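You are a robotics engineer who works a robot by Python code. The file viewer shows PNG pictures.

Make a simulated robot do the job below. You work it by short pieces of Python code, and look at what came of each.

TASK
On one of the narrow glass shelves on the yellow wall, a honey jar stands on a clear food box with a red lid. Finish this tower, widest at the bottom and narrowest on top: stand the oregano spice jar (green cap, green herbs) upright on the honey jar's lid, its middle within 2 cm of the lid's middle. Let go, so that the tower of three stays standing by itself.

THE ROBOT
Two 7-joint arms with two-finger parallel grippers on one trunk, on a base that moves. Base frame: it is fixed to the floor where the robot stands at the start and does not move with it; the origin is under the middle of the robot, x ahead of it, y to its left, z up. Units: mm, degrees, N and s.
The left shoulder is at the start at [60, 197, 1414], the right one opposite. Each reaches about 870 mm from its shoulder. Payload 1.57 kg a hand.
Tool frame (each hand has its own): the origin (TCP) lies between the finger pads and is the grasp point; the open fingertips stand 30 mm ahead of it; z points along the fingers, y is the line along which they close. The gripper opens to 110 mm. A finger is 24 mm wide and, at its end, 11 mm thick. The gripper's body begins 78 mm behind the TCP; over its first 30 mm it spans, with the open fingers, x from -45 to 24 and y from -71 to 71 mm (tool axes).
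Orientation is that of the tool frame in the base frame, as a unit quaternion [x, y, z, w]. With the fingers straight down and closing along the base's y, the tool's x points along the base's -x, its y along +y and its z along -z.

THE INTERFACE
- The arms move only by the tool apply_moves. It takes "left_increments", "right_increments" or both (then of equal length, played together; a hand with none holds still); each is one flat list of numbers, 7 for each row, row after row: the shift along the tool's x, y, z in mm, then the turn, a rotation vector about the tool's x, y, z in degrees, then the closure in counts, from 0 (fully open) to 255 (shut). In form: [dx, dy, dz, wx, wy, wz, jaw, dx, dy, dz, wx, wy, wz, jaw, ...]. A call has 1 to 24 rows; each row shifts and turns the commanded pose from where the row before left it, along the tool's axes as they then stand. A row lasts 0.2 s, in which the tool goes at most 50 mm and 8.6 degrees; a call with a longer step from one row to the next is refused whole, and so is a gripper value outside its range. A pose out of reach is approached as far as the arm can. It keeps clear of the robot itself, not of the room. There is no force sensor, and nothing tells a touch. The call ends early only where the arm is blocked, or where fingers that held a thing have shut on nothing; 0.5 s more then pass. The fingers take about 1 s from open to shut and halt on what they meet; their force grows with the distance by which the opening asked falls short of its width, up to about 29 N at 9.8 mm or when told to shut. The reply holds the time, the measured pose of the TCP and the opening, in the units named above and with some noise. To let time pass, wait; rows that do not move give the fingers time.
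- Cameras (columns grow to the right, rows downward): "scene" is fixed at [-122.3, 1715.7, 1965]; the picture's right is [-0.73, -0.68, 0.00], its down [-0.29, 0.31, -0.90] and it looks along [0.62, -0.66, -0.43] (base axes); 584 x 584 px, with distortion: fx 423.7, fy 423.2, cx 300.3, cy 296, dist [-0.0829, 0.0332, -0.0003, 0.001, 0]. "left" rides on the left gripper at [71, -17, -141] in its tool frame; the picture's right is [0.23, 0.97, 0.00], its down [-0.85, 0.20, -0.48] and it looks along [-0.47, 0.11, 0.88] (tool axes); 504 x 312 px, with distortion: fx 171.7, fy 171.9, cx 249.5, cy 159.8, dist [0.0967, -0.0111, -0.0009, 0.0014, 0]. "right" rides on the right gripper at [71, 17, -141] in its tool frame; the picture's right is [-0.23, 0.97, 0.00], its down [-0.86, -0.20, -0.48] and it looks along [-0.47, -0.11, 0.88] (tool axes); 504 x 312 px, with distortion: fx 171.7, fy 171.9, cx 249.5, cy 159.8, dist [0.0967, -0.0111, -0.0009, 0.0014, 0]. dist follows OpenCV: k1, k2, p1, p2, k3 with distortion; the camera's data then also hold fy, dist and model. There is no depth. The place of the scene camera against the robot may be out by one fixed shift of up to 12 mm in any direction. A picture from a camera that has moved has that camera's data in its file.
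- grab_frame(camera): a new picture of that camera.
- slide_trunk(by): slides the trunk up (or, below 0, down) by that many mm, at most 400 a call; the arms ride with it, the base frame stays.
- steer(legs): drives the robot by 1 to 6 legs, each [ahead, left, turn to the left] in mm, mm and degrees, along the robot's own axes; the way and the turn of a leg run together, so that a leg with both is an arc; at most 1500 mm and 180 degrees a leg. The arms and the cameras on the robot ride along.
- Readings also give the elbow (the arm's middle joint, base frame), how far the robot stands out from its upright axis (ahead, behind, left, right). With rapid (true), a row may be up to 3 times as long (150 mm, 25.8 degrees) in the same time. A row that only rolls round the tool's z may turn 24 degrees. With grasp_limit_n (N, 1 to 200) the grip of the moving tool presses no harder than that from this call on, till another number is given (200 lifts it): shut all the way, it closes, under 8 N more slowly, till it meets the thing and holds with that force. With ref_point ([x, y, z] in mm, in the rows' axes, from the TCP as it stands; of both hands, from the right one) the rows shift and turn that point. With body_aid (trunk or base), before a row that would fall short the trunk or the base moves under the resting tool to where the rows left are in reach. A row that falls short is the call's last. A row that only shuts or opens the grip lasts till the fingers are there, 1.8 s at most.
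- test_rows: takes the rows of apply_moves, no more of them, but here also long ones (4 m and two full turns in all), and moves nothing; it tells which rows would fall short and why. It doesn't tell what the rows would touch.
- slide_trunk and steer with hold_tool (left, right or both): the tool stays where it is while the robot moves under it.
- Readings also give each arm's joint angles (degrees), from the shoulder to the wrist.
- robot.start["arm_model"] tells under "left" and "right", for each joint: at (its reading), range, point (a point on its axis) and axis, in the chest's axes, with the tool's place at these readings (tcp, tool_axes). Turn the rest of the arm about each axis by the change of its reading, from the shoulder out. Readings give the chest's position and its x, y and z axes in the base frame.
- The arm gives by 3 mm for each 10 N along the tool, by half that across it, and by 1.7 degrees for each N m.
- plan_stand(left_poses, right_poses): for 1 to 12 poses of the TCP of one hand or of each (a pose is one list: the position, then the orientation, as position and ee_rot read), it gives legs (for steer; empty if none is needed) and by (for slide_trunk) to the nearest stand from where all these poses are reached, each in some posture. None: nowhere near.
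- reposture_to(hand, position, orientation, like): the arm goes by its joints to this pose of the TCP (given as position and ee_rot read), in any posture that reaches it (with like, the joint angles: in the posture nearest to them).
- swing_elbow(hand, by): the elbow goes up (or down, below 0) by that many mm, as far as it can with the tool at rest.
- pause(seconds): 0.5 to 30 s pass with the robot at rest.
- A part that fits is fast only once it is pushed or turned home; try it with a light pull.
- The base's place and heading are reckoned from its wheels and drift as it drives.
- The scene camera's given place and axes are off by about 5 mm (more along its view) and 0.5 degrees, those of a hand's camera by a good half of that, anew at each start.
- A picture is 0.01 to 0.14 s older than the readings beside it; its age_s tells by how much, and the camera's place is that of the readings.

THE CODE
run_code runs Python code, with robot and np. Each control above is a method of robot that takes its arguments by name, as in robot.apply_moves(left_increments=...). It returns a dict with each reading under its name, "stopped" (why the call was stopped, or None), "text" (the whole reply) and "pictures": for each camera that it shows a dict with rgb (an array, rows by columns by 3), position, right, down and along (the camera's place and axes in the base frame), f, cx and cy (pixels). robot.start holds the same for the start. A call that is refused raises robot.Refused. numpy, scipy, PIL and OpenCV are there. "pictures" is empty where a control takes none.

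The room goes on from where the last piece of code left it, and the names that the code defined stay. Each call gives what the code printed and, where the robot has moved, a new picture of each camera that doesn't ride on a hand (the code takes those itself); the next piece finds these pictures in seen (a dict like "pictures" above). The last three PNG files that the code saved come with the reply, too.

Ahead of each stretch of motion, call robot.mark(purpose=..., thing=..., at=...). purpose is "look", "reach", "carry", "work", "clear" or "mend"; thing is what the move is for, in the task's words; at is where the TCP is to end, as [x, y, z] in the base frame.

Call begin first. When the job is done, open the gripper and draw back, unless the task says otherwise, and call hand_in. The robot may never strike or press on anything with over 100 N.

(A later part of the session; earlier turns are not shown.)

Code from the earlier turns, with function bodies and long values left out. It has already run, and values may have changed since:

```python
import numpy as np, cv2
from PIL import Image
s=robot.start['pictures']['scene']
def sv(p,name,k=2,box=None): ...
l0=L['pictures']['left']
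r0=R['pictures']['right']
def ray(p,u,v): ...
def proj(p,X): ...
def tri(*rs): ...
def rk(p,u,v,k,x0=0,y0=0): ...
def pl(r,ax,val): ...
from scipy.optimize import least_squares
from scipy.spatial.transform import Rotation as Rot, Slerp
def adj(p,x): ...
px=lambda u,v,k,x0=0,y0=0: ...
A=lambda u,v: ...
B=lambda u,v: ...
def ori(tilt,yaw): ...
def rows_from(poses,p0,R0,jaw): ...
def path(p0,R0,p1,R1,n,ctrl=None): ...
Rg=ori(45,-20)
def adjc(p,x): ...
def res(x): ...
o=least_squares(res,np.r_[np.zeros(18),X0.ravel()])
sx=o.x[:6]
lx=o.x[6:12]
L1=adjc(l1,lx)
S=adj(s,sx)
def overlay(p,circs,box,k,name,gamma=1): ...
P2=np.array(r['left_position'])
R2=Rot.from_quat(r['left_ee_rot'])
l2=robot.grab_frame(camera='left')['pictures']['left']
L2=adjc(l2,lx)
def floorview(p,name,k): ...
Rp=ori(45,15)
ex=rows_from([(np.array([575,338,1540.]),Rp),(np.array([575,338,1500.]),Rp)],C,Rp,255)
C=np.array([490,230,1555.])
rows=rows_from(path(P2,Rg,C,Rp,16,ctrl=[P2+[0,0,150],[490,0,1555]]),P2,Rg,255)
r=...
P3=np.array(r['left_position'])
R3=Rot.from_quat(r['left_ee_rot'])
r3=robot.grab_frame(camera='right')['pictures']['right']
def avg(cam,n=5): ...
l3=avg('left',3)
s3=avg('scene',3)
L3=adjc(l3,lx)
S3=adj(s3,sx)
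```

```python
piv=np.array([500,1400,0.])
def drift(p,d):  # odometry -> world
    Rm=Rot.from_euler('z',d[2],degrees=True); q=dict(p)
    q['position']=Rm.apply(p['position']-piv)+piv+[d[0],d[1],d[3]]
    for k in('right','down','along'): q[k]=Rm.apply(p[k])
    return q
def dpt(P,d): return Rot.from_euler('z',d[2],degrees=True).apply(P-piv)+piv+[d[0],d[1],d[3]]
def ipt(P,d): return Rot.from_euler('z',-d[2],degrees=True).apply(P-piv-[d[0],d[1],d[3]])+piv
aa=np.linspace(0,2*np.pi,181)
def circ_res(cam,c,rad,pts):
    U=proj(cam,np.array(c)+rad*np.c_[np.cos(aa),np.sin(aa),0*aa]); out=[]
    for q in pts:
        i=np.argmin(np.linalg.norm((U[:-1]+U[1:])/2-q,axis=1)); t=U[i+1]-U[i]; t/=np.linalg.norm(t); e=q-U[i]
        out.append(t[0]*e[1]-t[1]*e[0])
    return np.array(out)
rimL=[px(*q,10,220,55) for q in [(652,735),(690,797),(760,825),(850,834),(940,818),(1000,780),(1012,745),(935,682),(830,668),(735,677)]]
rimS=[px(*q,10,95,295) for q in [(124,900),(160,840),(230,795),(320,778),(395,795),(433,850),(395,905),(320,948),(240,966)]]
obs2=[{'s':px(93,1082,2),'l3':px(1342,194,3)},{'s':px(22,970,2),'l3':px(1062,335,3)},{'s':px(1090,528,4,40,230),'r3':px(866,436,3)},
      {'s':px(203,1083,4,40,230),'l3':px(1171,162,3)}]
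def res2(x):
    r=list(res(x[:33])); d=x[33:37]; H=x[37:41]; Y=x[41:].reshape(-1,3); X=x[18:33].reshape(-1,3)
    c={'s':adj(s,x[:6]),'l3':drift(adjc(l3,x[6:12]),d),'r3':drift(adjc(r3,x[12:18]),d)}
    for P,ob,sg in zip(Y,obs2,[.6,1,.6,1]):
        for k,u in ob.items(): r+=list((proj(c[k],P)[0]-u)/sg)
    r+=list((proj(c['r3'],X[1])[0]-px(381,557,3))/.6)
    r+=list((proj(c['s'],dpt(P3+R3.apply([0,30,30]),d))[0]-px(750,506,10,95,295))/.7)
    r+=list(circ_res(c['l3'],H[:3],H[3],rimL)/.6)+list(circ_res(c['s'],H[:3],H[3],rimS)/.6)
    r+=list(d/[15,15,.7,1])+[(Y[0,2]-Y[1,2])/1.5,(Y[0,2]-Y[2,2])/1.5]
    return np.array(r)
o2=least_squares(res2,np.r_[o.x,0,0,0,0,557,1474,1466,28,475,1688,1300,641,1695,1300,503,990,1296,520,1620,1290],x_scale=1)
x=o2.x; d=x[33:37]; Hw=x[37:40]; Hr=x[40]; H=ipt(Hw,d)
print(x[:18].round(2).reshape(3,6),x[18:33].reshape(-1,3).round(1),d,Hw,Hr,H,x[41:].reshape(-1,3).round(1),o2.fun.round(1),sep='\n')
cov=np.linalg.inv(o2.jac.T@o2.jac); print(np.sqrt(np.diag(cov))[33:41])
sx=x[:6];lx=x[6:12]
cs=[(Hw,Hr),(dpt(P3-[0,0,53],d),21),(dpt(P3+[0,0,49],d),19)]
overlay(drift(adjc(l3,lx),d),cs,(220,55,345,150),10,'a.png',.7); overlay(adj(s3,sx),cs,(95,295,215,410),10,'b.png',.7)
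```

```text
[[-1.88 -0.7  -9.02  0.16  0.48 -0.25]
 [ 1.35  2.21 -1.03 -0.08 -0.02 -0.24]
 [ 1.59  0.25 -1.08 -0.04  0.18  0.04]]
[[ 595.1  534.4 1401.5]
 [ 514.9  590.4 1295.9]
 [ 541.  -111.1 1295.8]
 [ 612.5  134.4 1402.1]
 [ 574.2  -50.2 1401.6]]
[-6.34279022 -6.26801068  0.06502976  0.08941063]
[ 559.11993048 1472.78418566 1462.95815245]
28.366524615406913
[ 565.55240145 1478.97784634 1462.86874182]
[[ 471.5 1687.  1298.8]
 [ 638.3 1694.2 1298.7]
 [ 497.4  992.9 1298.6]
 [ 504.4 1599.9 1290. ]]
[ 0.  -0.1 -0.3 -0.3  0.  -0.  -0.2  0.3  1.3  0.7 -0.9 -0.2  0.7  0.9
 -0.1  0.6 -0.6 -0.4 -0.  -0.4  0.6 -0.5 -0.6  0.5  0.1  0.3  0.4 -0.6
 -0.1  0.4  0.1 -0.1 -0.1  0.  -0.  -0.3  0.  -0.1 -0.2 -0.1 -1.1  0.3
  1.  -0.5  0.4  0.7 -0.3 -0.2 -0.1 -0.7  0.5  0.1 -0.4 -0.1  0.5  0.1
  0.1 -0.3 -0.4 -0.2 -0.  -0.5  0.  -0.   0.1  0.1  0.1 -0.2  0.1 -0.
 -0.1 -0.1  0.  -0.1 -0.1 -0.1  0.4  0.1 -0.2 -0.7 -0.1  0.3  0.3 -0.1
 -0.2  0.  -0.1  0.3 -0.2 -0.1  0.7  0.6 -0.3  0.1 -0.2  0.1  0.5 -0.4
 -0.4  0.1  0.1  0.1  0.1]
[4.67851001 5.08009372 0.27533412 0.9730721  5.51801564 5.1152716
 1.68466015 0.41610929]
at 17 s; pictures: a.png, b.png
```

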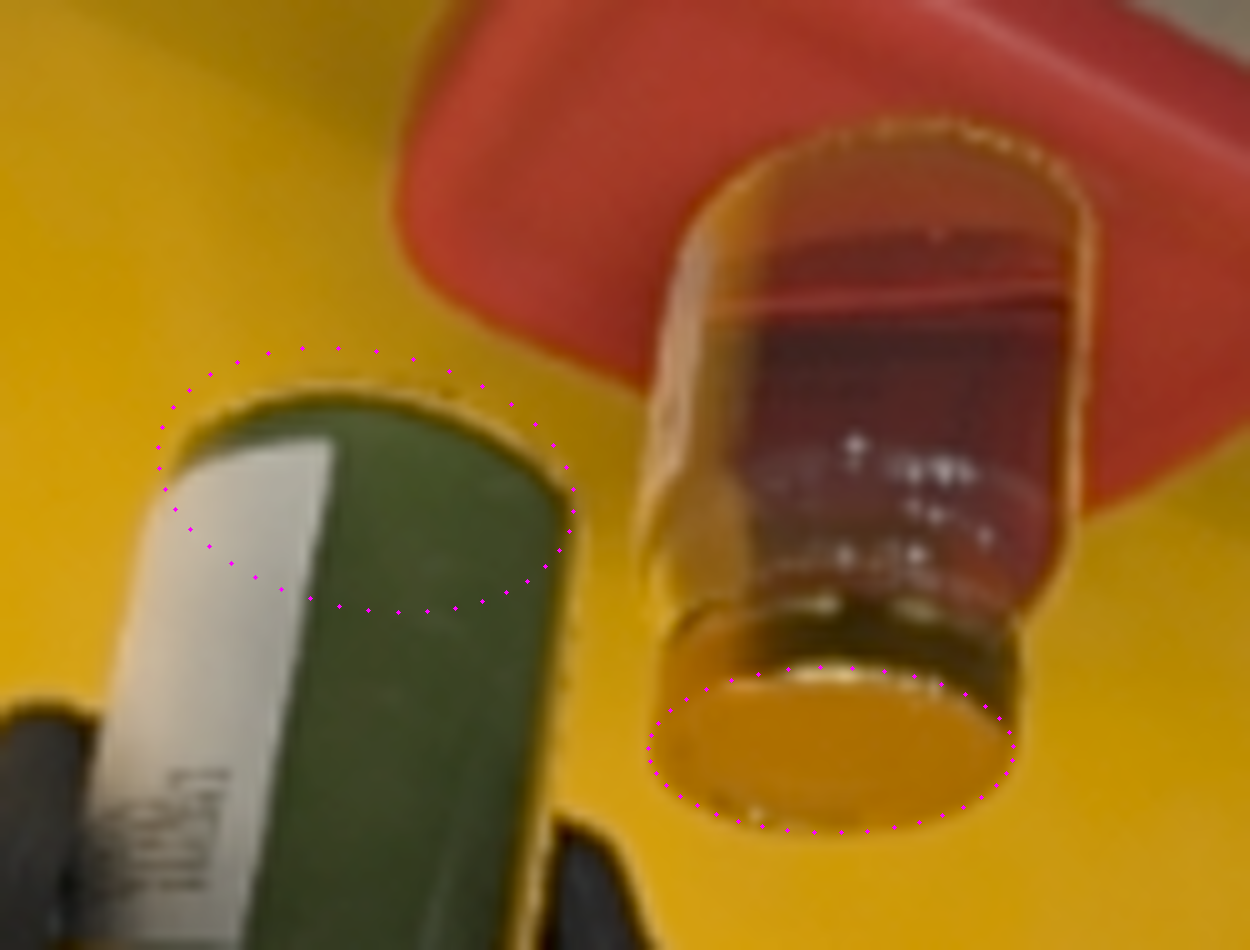

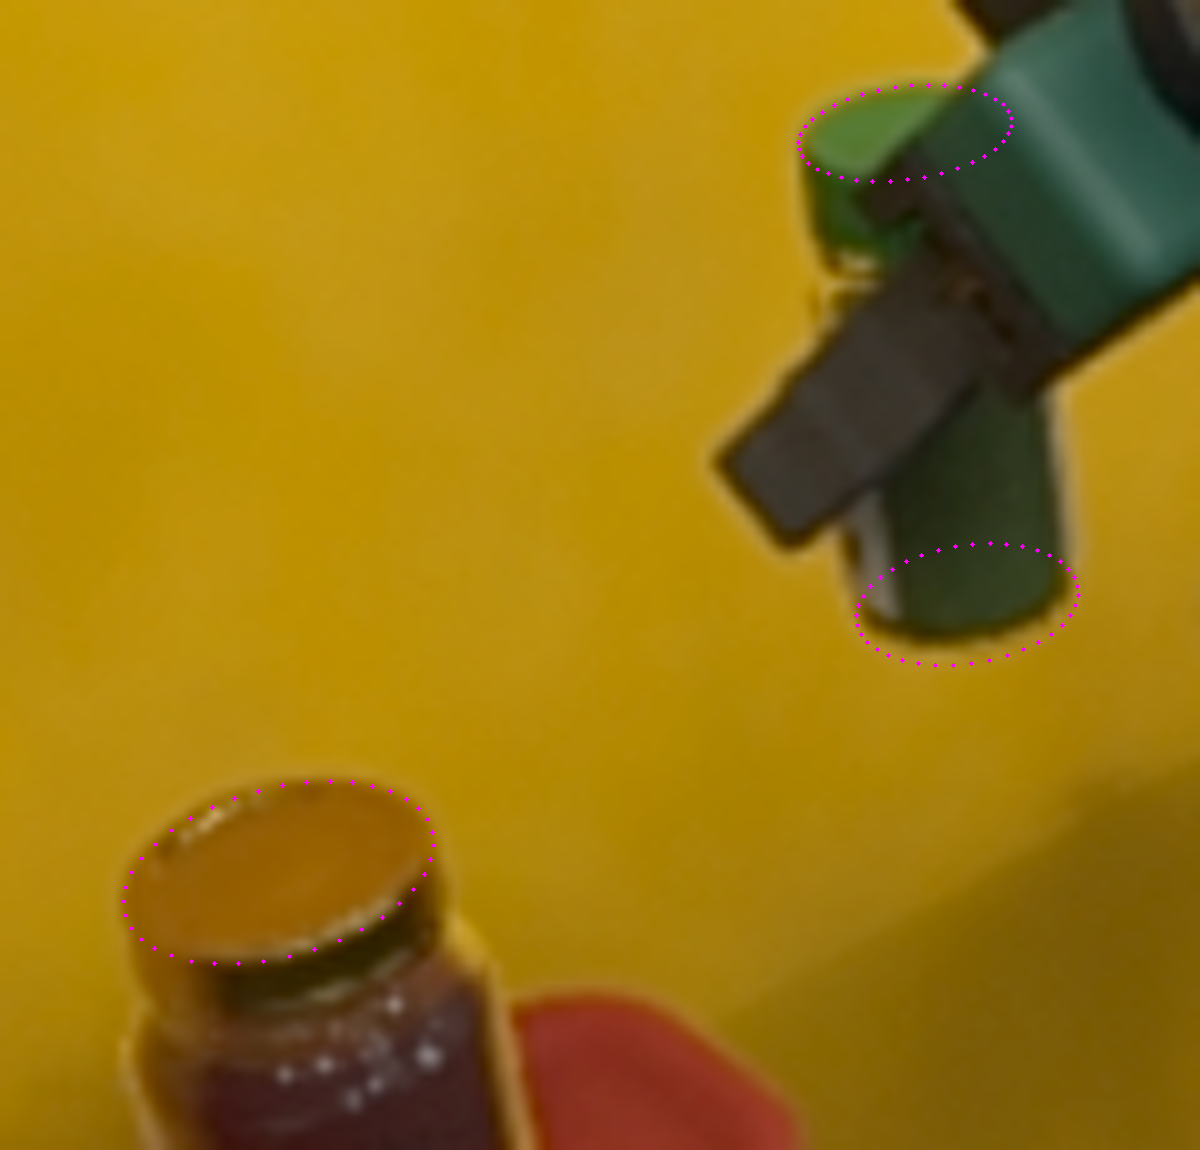

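```python
T=H+[0,0,53]
robot.mark(purpose='carry',thing='oregano spice jar',at=T.tolist())
hov=T+[0,0,12]
rows=rows_from(path(P3,R3,hov,R3,10,ctrl=[[hov[0],hov[1],1556]]),P3,R3,255)
r=robot.apply_moves(left_increments=rows); print(r['text'])
P4=np.array(r['left_position']);R4=Rot.from_quat(r['left_ee_rot'])
l4=avg('left',3); s4=avg('scene',3)
cs=[(Hw,Hr),(dpt(P4-[0,0,53],d),21),(dpt(P4+[0,0,49],d),19)]
overlay(drift(adjc(l4,lx),d),cs,(205,25,325,150),9,'a.png',.7); overlay(adj(s4,sx),cs,(75,305,175,420),10,'b.png',.7)
print(hov,(R4*R2.inv()).apply([0,0,1]))
```

```text
time_s: 19.0
left_position: [565.8, 1481.3, 1527.3]
left_ee_rot: [-0.117, 0.916, 0.049, 0.381]
left_width: 42.6
left_joint angles: [-17.9, 0.0, -35.3, 101.2, 2.9, 33.6, -4.1]
left_elbow: [99.5, 1347.8, 1726.9]
right_position: [403.4, 933.1, 1513.0]
right_ee_rot: [0.002, 1.0, -0.001, 0.0]
right_width: 109.9
right_joint angles: [-25.2, -1.4, -25.9, 92.1, -0.6, 89.1, -0.7]
right_elbow: [88.5, 937.9, 1726.1]
left joints allow a turn about the tool's z of: [170.0, -170.0]
trunk travel left (down, up): [-909.0, 81.0]
robot x, y, heading: [2.3, 1137.5, -0.3]
stands out: [596.0, 291.0, 390.0, 286.0]
chest position: [5.9, 1140.9, 1413.0]
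chest axes: [[1.0, -0.0064, -0.0018], [0.0064, 1.0, -0.0004], [0.0018, 0.0004, 1.0]]
[ 565.55240145 1478.97784634 1527.86874182] [-1.63619090e-03  9.06753985e-04  9.99998250e-01]
at 19 s; pictures: scene, a.png, b.png
```

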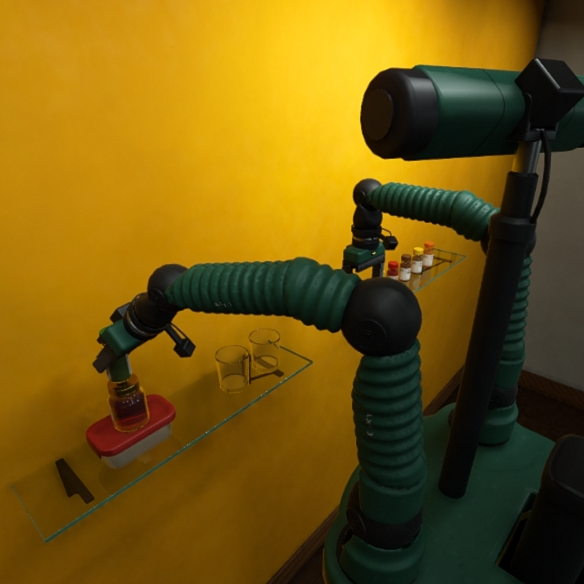

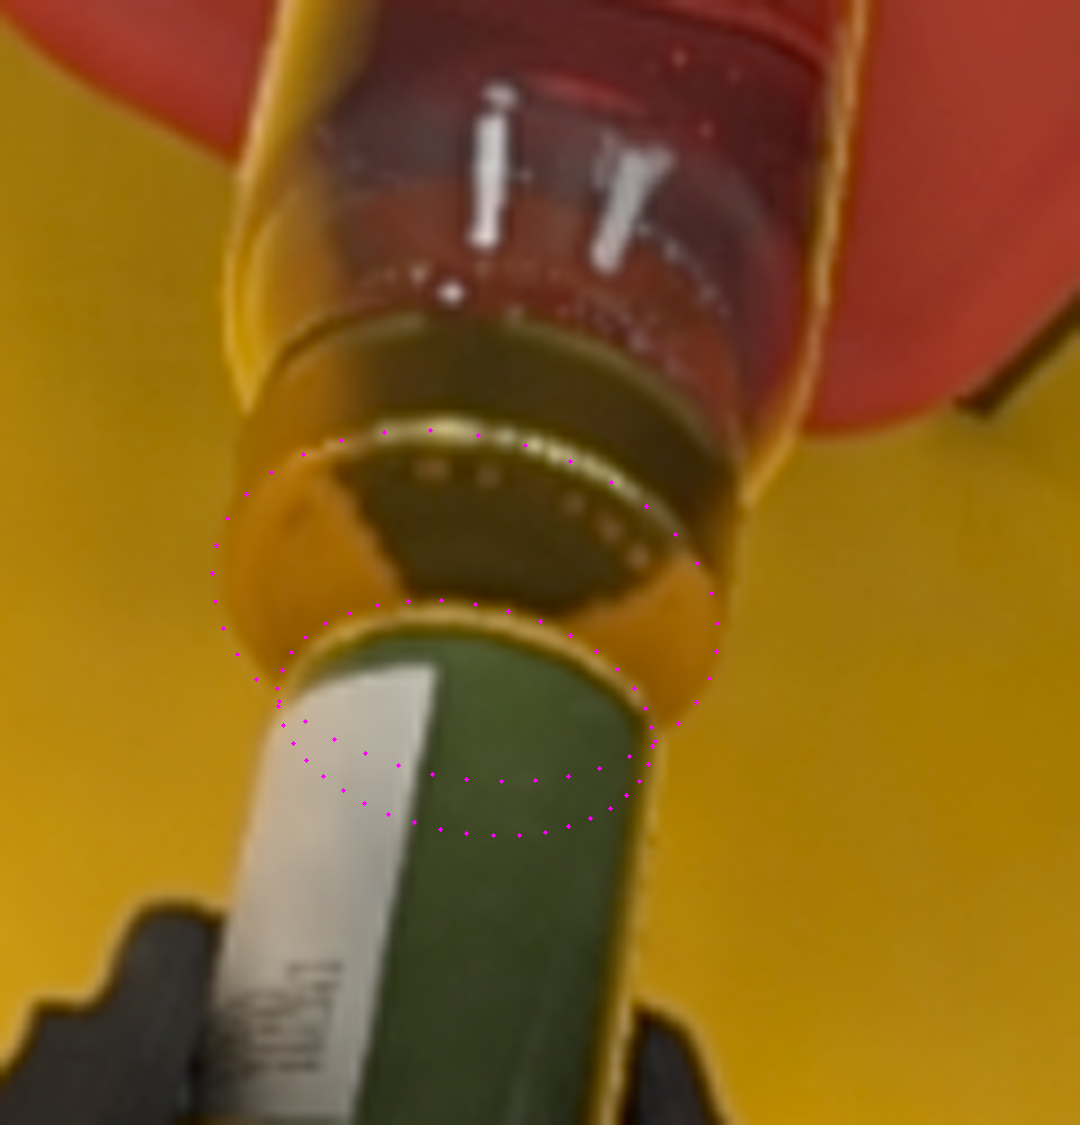

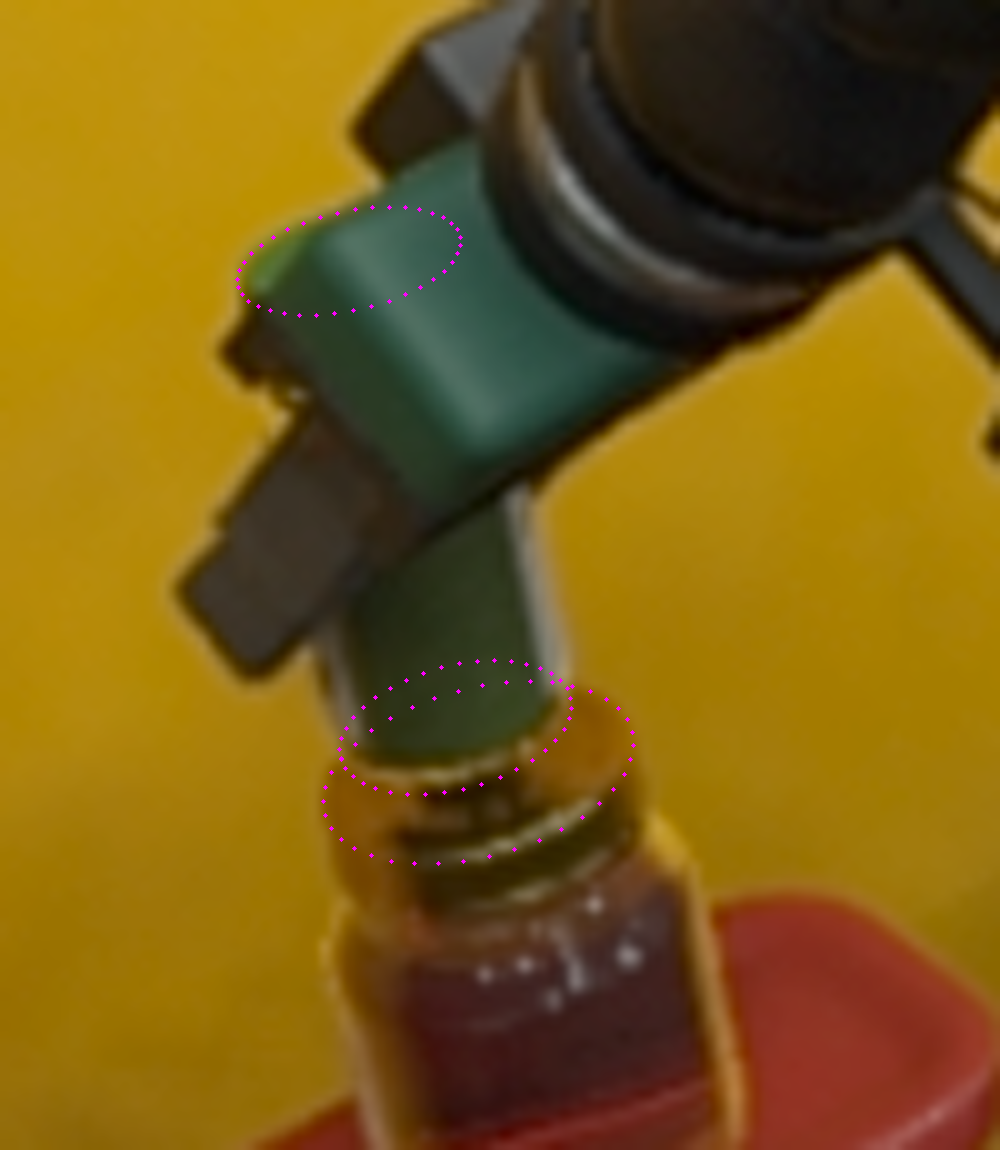

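```python
T=np.array([565.6,1479.2,1515.0])
robot.mark(purpose='carry',thing='oregano spice jar',at=T.tolist())
rows=rows_from(path(P4,R3,T,R3,5),P4,R3,255)
r=robot.apply_moves(left_increments=rows); print(r['text'])
P5=np.array(r['left_position']);R5=Rot.from_quat(r['left_ee_rot'])
l5=avg('left',3); s5=avg('scene',3)
cs=[(Hw,Hr),(dpt(P5-[0,0,53],d),21)]
overlay(drift(adjc(l5,lx),d),cs,(205,25,325,150),9,'a.png',.7); overlay(adj(s5,sx),cs,(75,305,175,420),10,'b.png',.7)
print(l5['position']-l4['position'])
```

```text
time_s: 20.2
left_position: [565.7, 1480.0, 1517.6]
left_ee_rot: [-0.118, 0.916, 0.049, 0.382]
left_width: 42.6
left_joint angles: [-18.0, 0.0, -35.0, 103.2, 2.6, 31.5, -3.6]
left_elbow: [99.5, 1347.8, 1726.9]
right_position: [403.3, 933.0, 1513.0]
right_ee_rot: [0.002, 1.0, -0.001, 0.0]
right_width: 109.9
right_joint angles: [-25.2, -1.4, -25.9, 92.1, -0.6, 89.1, -0.7]
right_elbow: [91.7, 936.8, 1724.8]
left joints allow a turn about the tool's z of: [160.0, -170.0]
trunk travel left (down, up): [-909.0, 81.0]
robot x, y, heading: [2.3, 1137.5, -0.3]
stands out: [596.0, 292.0, 387.0, 286.0]
chest position: [5.8, 1140.9, 1413.1]
chest axes: [[1.0, -0.0064, -0.0017], [0.0064, 1.0, -0.0003], [0.0017, 0.0003, 1.0]]
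[-0.1 -2.8 -8.4]
at 20 s; pictures: scene, a.png, b.png
```

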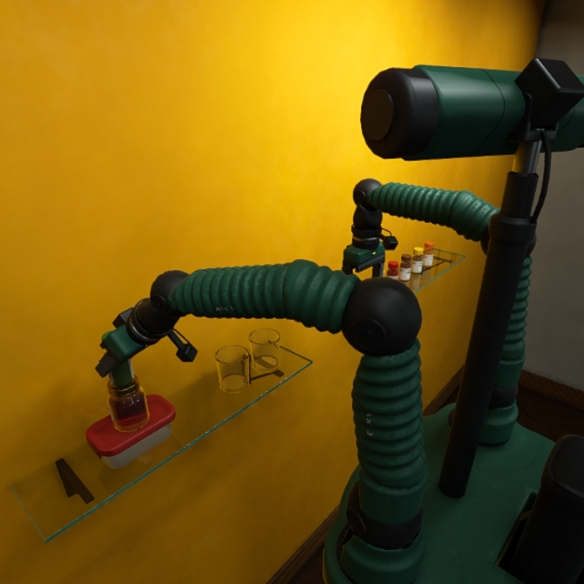

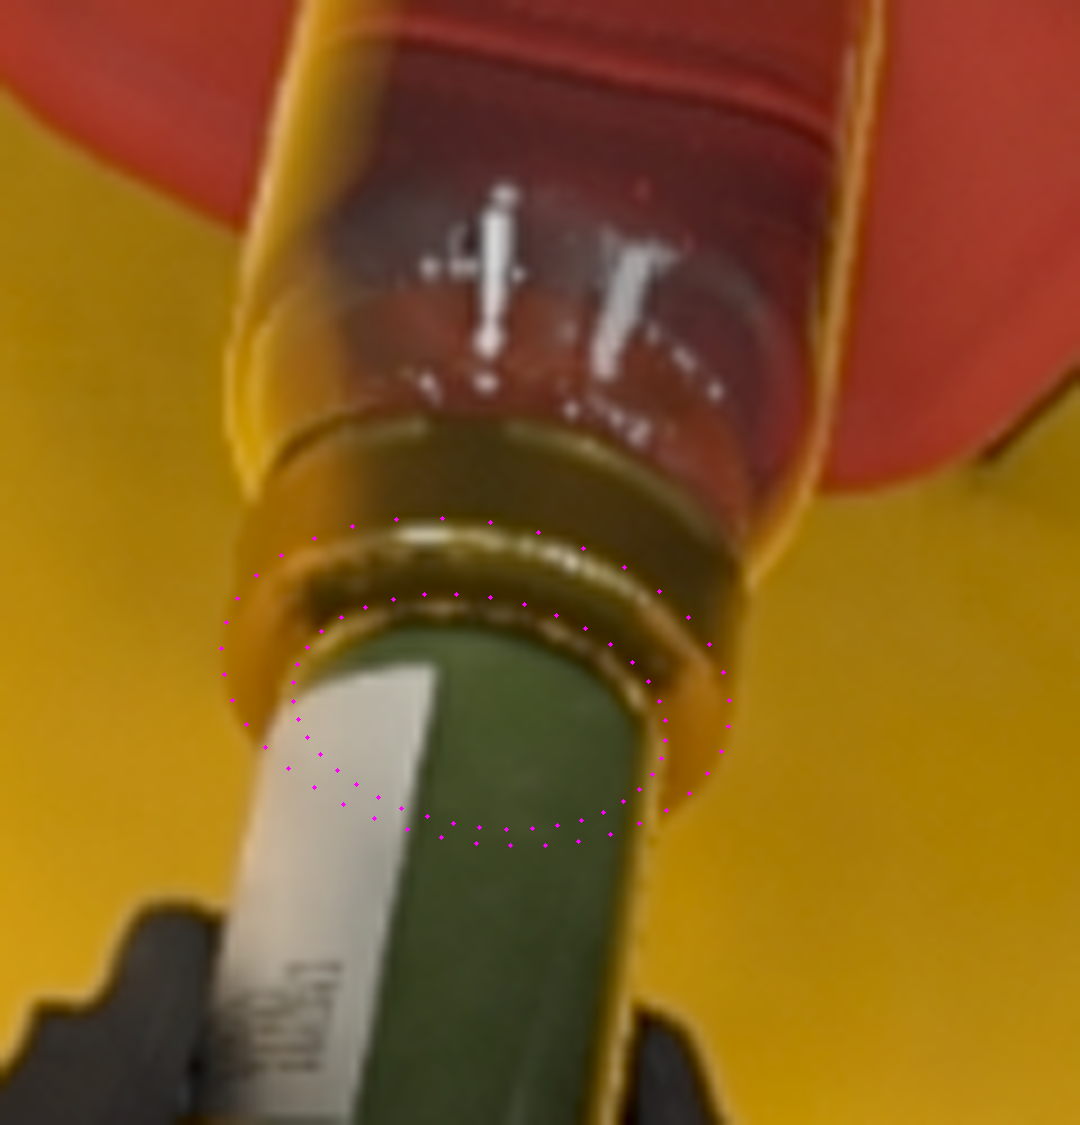

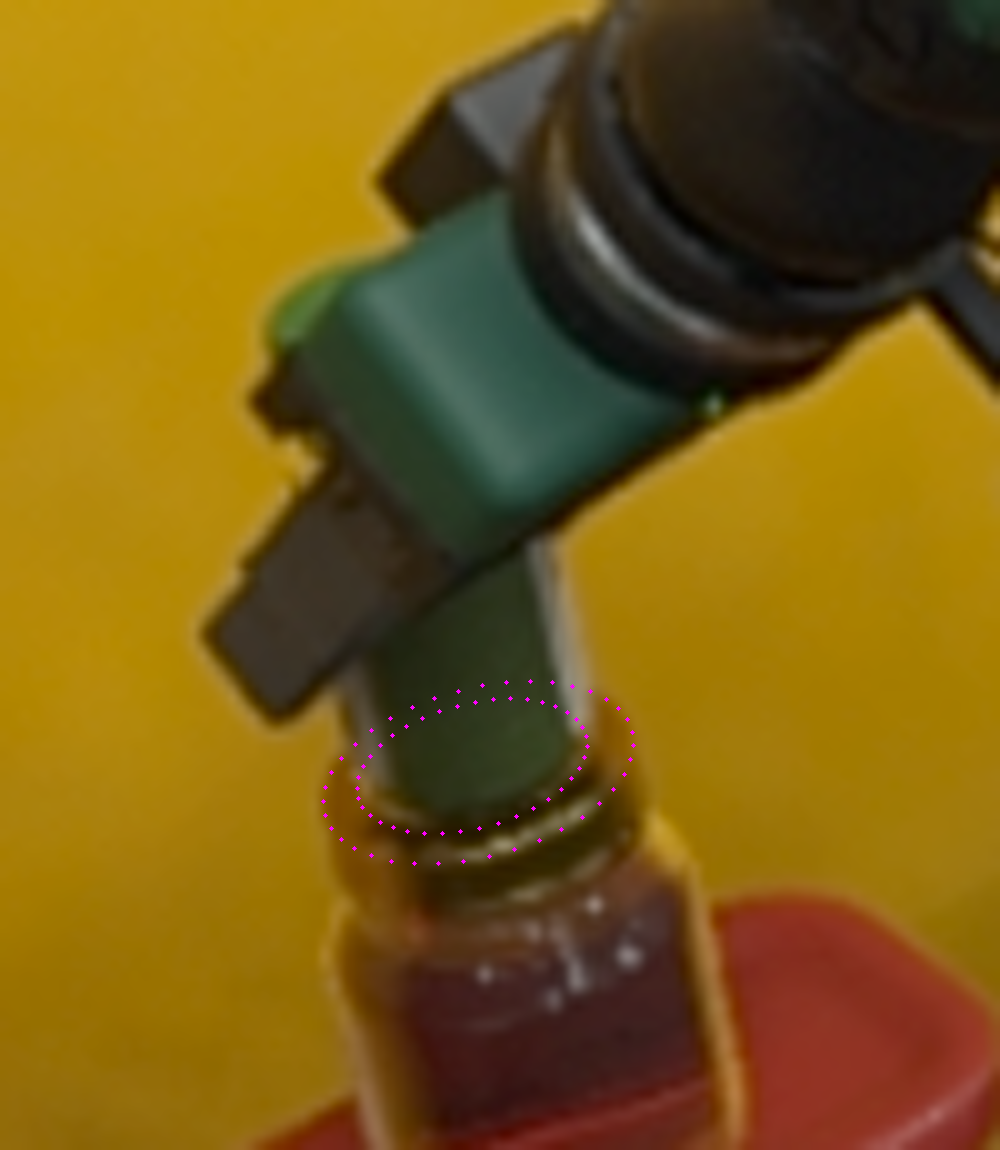

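```python
back=P5-R3.apply([0,0,140])
robot.mark(purpose='clear',thing='oregano spice jar',at=back.tolist())
rows=[0,0,0,0,0,0,140, 0,0,0,0,0,0,70]+rows_from(path(P5,R3,back,R3,8),P5,R3,[50,30,10,0,0,0,0,0])
t=robot.test_rows(left_increments=rows)['text']; print(t)
if 'every row is in reach' in t:
    r=robot.apply_moves(left_increments=rows); print(r['text'])
l6=avg('left',3); s6=avg('scene',3)
cs=[(Hw,Hr),(Hw,21),(Hw+[0,0,102],19)]
overlay(drift(adjc(l6,lx),d),cs,(205,10,325,150),8,'a.png',.7); overlay(adj(s6,sx),cs,(65,305,195,475),7,'b.png',.7)
```

```text
every row is in reach
time_s: 23.4
left_position: [469.9, 1454.0, 1614.0]
left_ee_rot: [-0.117, 0.916, 0.048, 0.38]
left_width: 109.7
left_joint angles: [-0.4, -17.7, -12.7, 101.5, -6.6, 50.7, 3.8]
left_elbow: [2.1, 1344.8, 1721.0]
right_position: [403.4, 932.6, 1512.9]
right_ee_rot: [0.002, 1.0, -0.001, 0.0]
right_width: 109.9
right_joint angles: [-25.1, -1.2, -25.9, 91.9, -0.5, 89.2, -0.8]
right_elbow: [91.7, 938.4, 1725.6]
left joints allow a turn about the tool's z of: [170.0, -180.0]
trunk travel left (down, up): [-909.0, 81.0]
robot x, y, heading: [2.3, 1137.5, -0.3]
stands out: [509.0, 292.0, 388.0, 286.0]
chest position: [5.4, 1138.4, 1413.1]
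chest axes: [[1.0, -0.0064, -0.0012], [0.0064, 1.0, -0.0001], [0.0012, 0.0001, 1.0]]
at 23 s; pictures: scene, a.png, b.png
```

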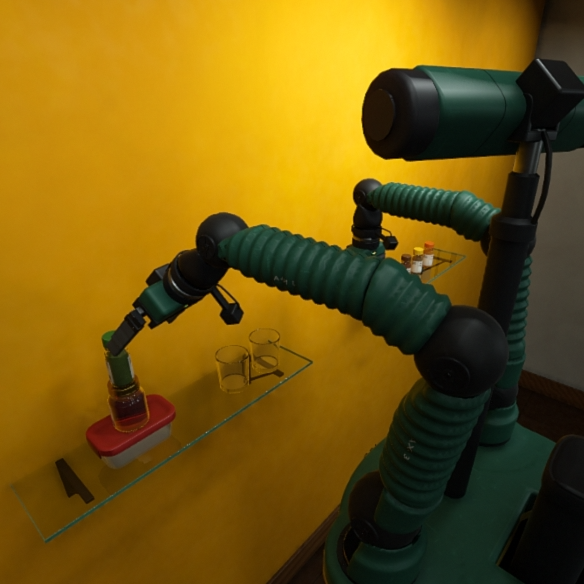

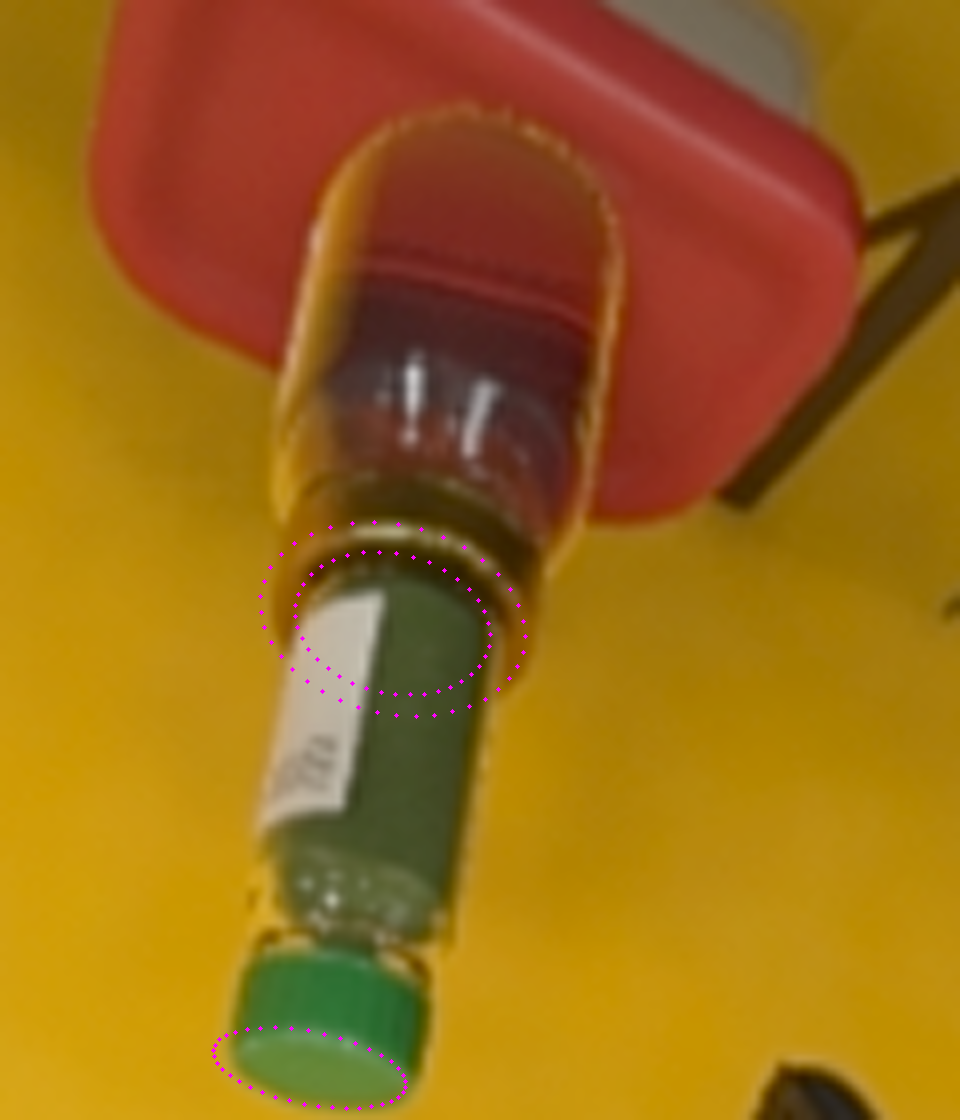

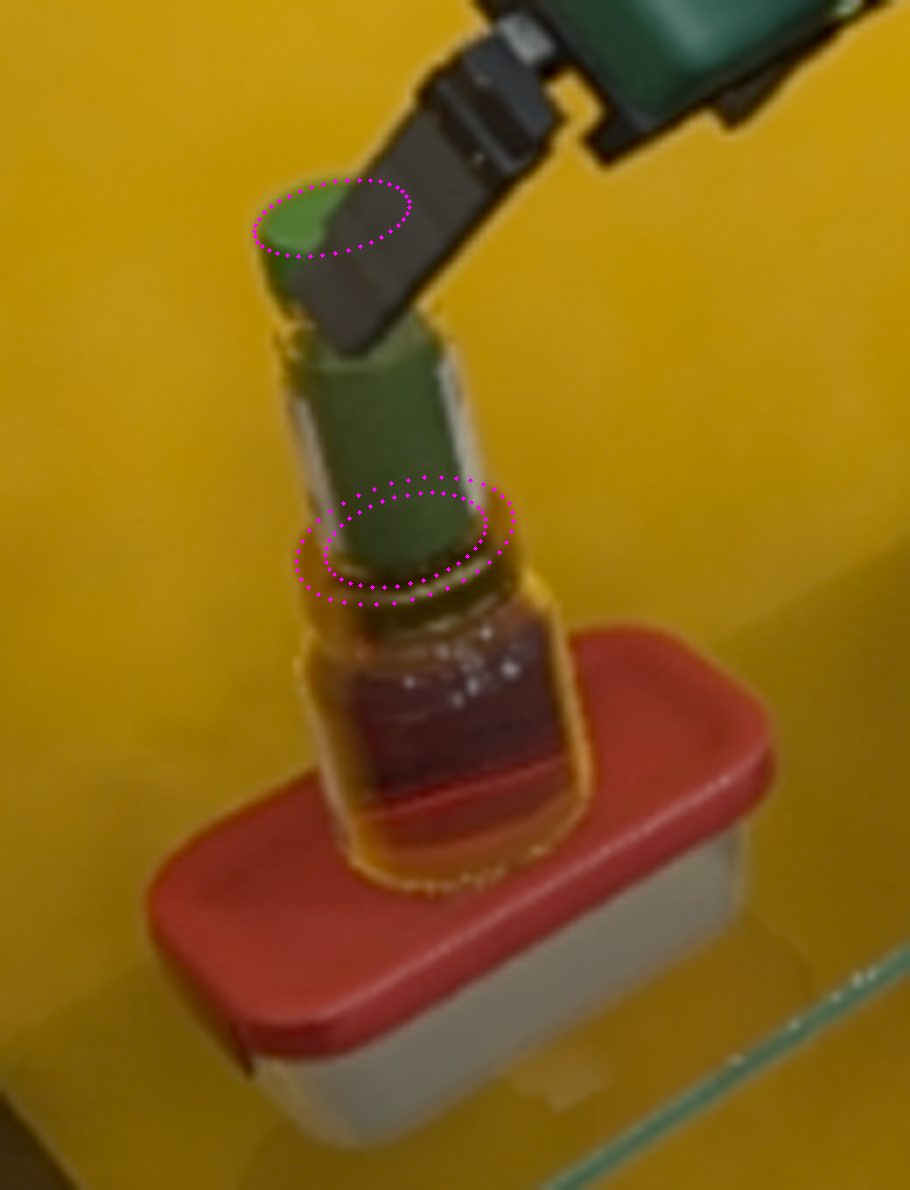

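Request:
hand_in()

```text
Handed in.
```

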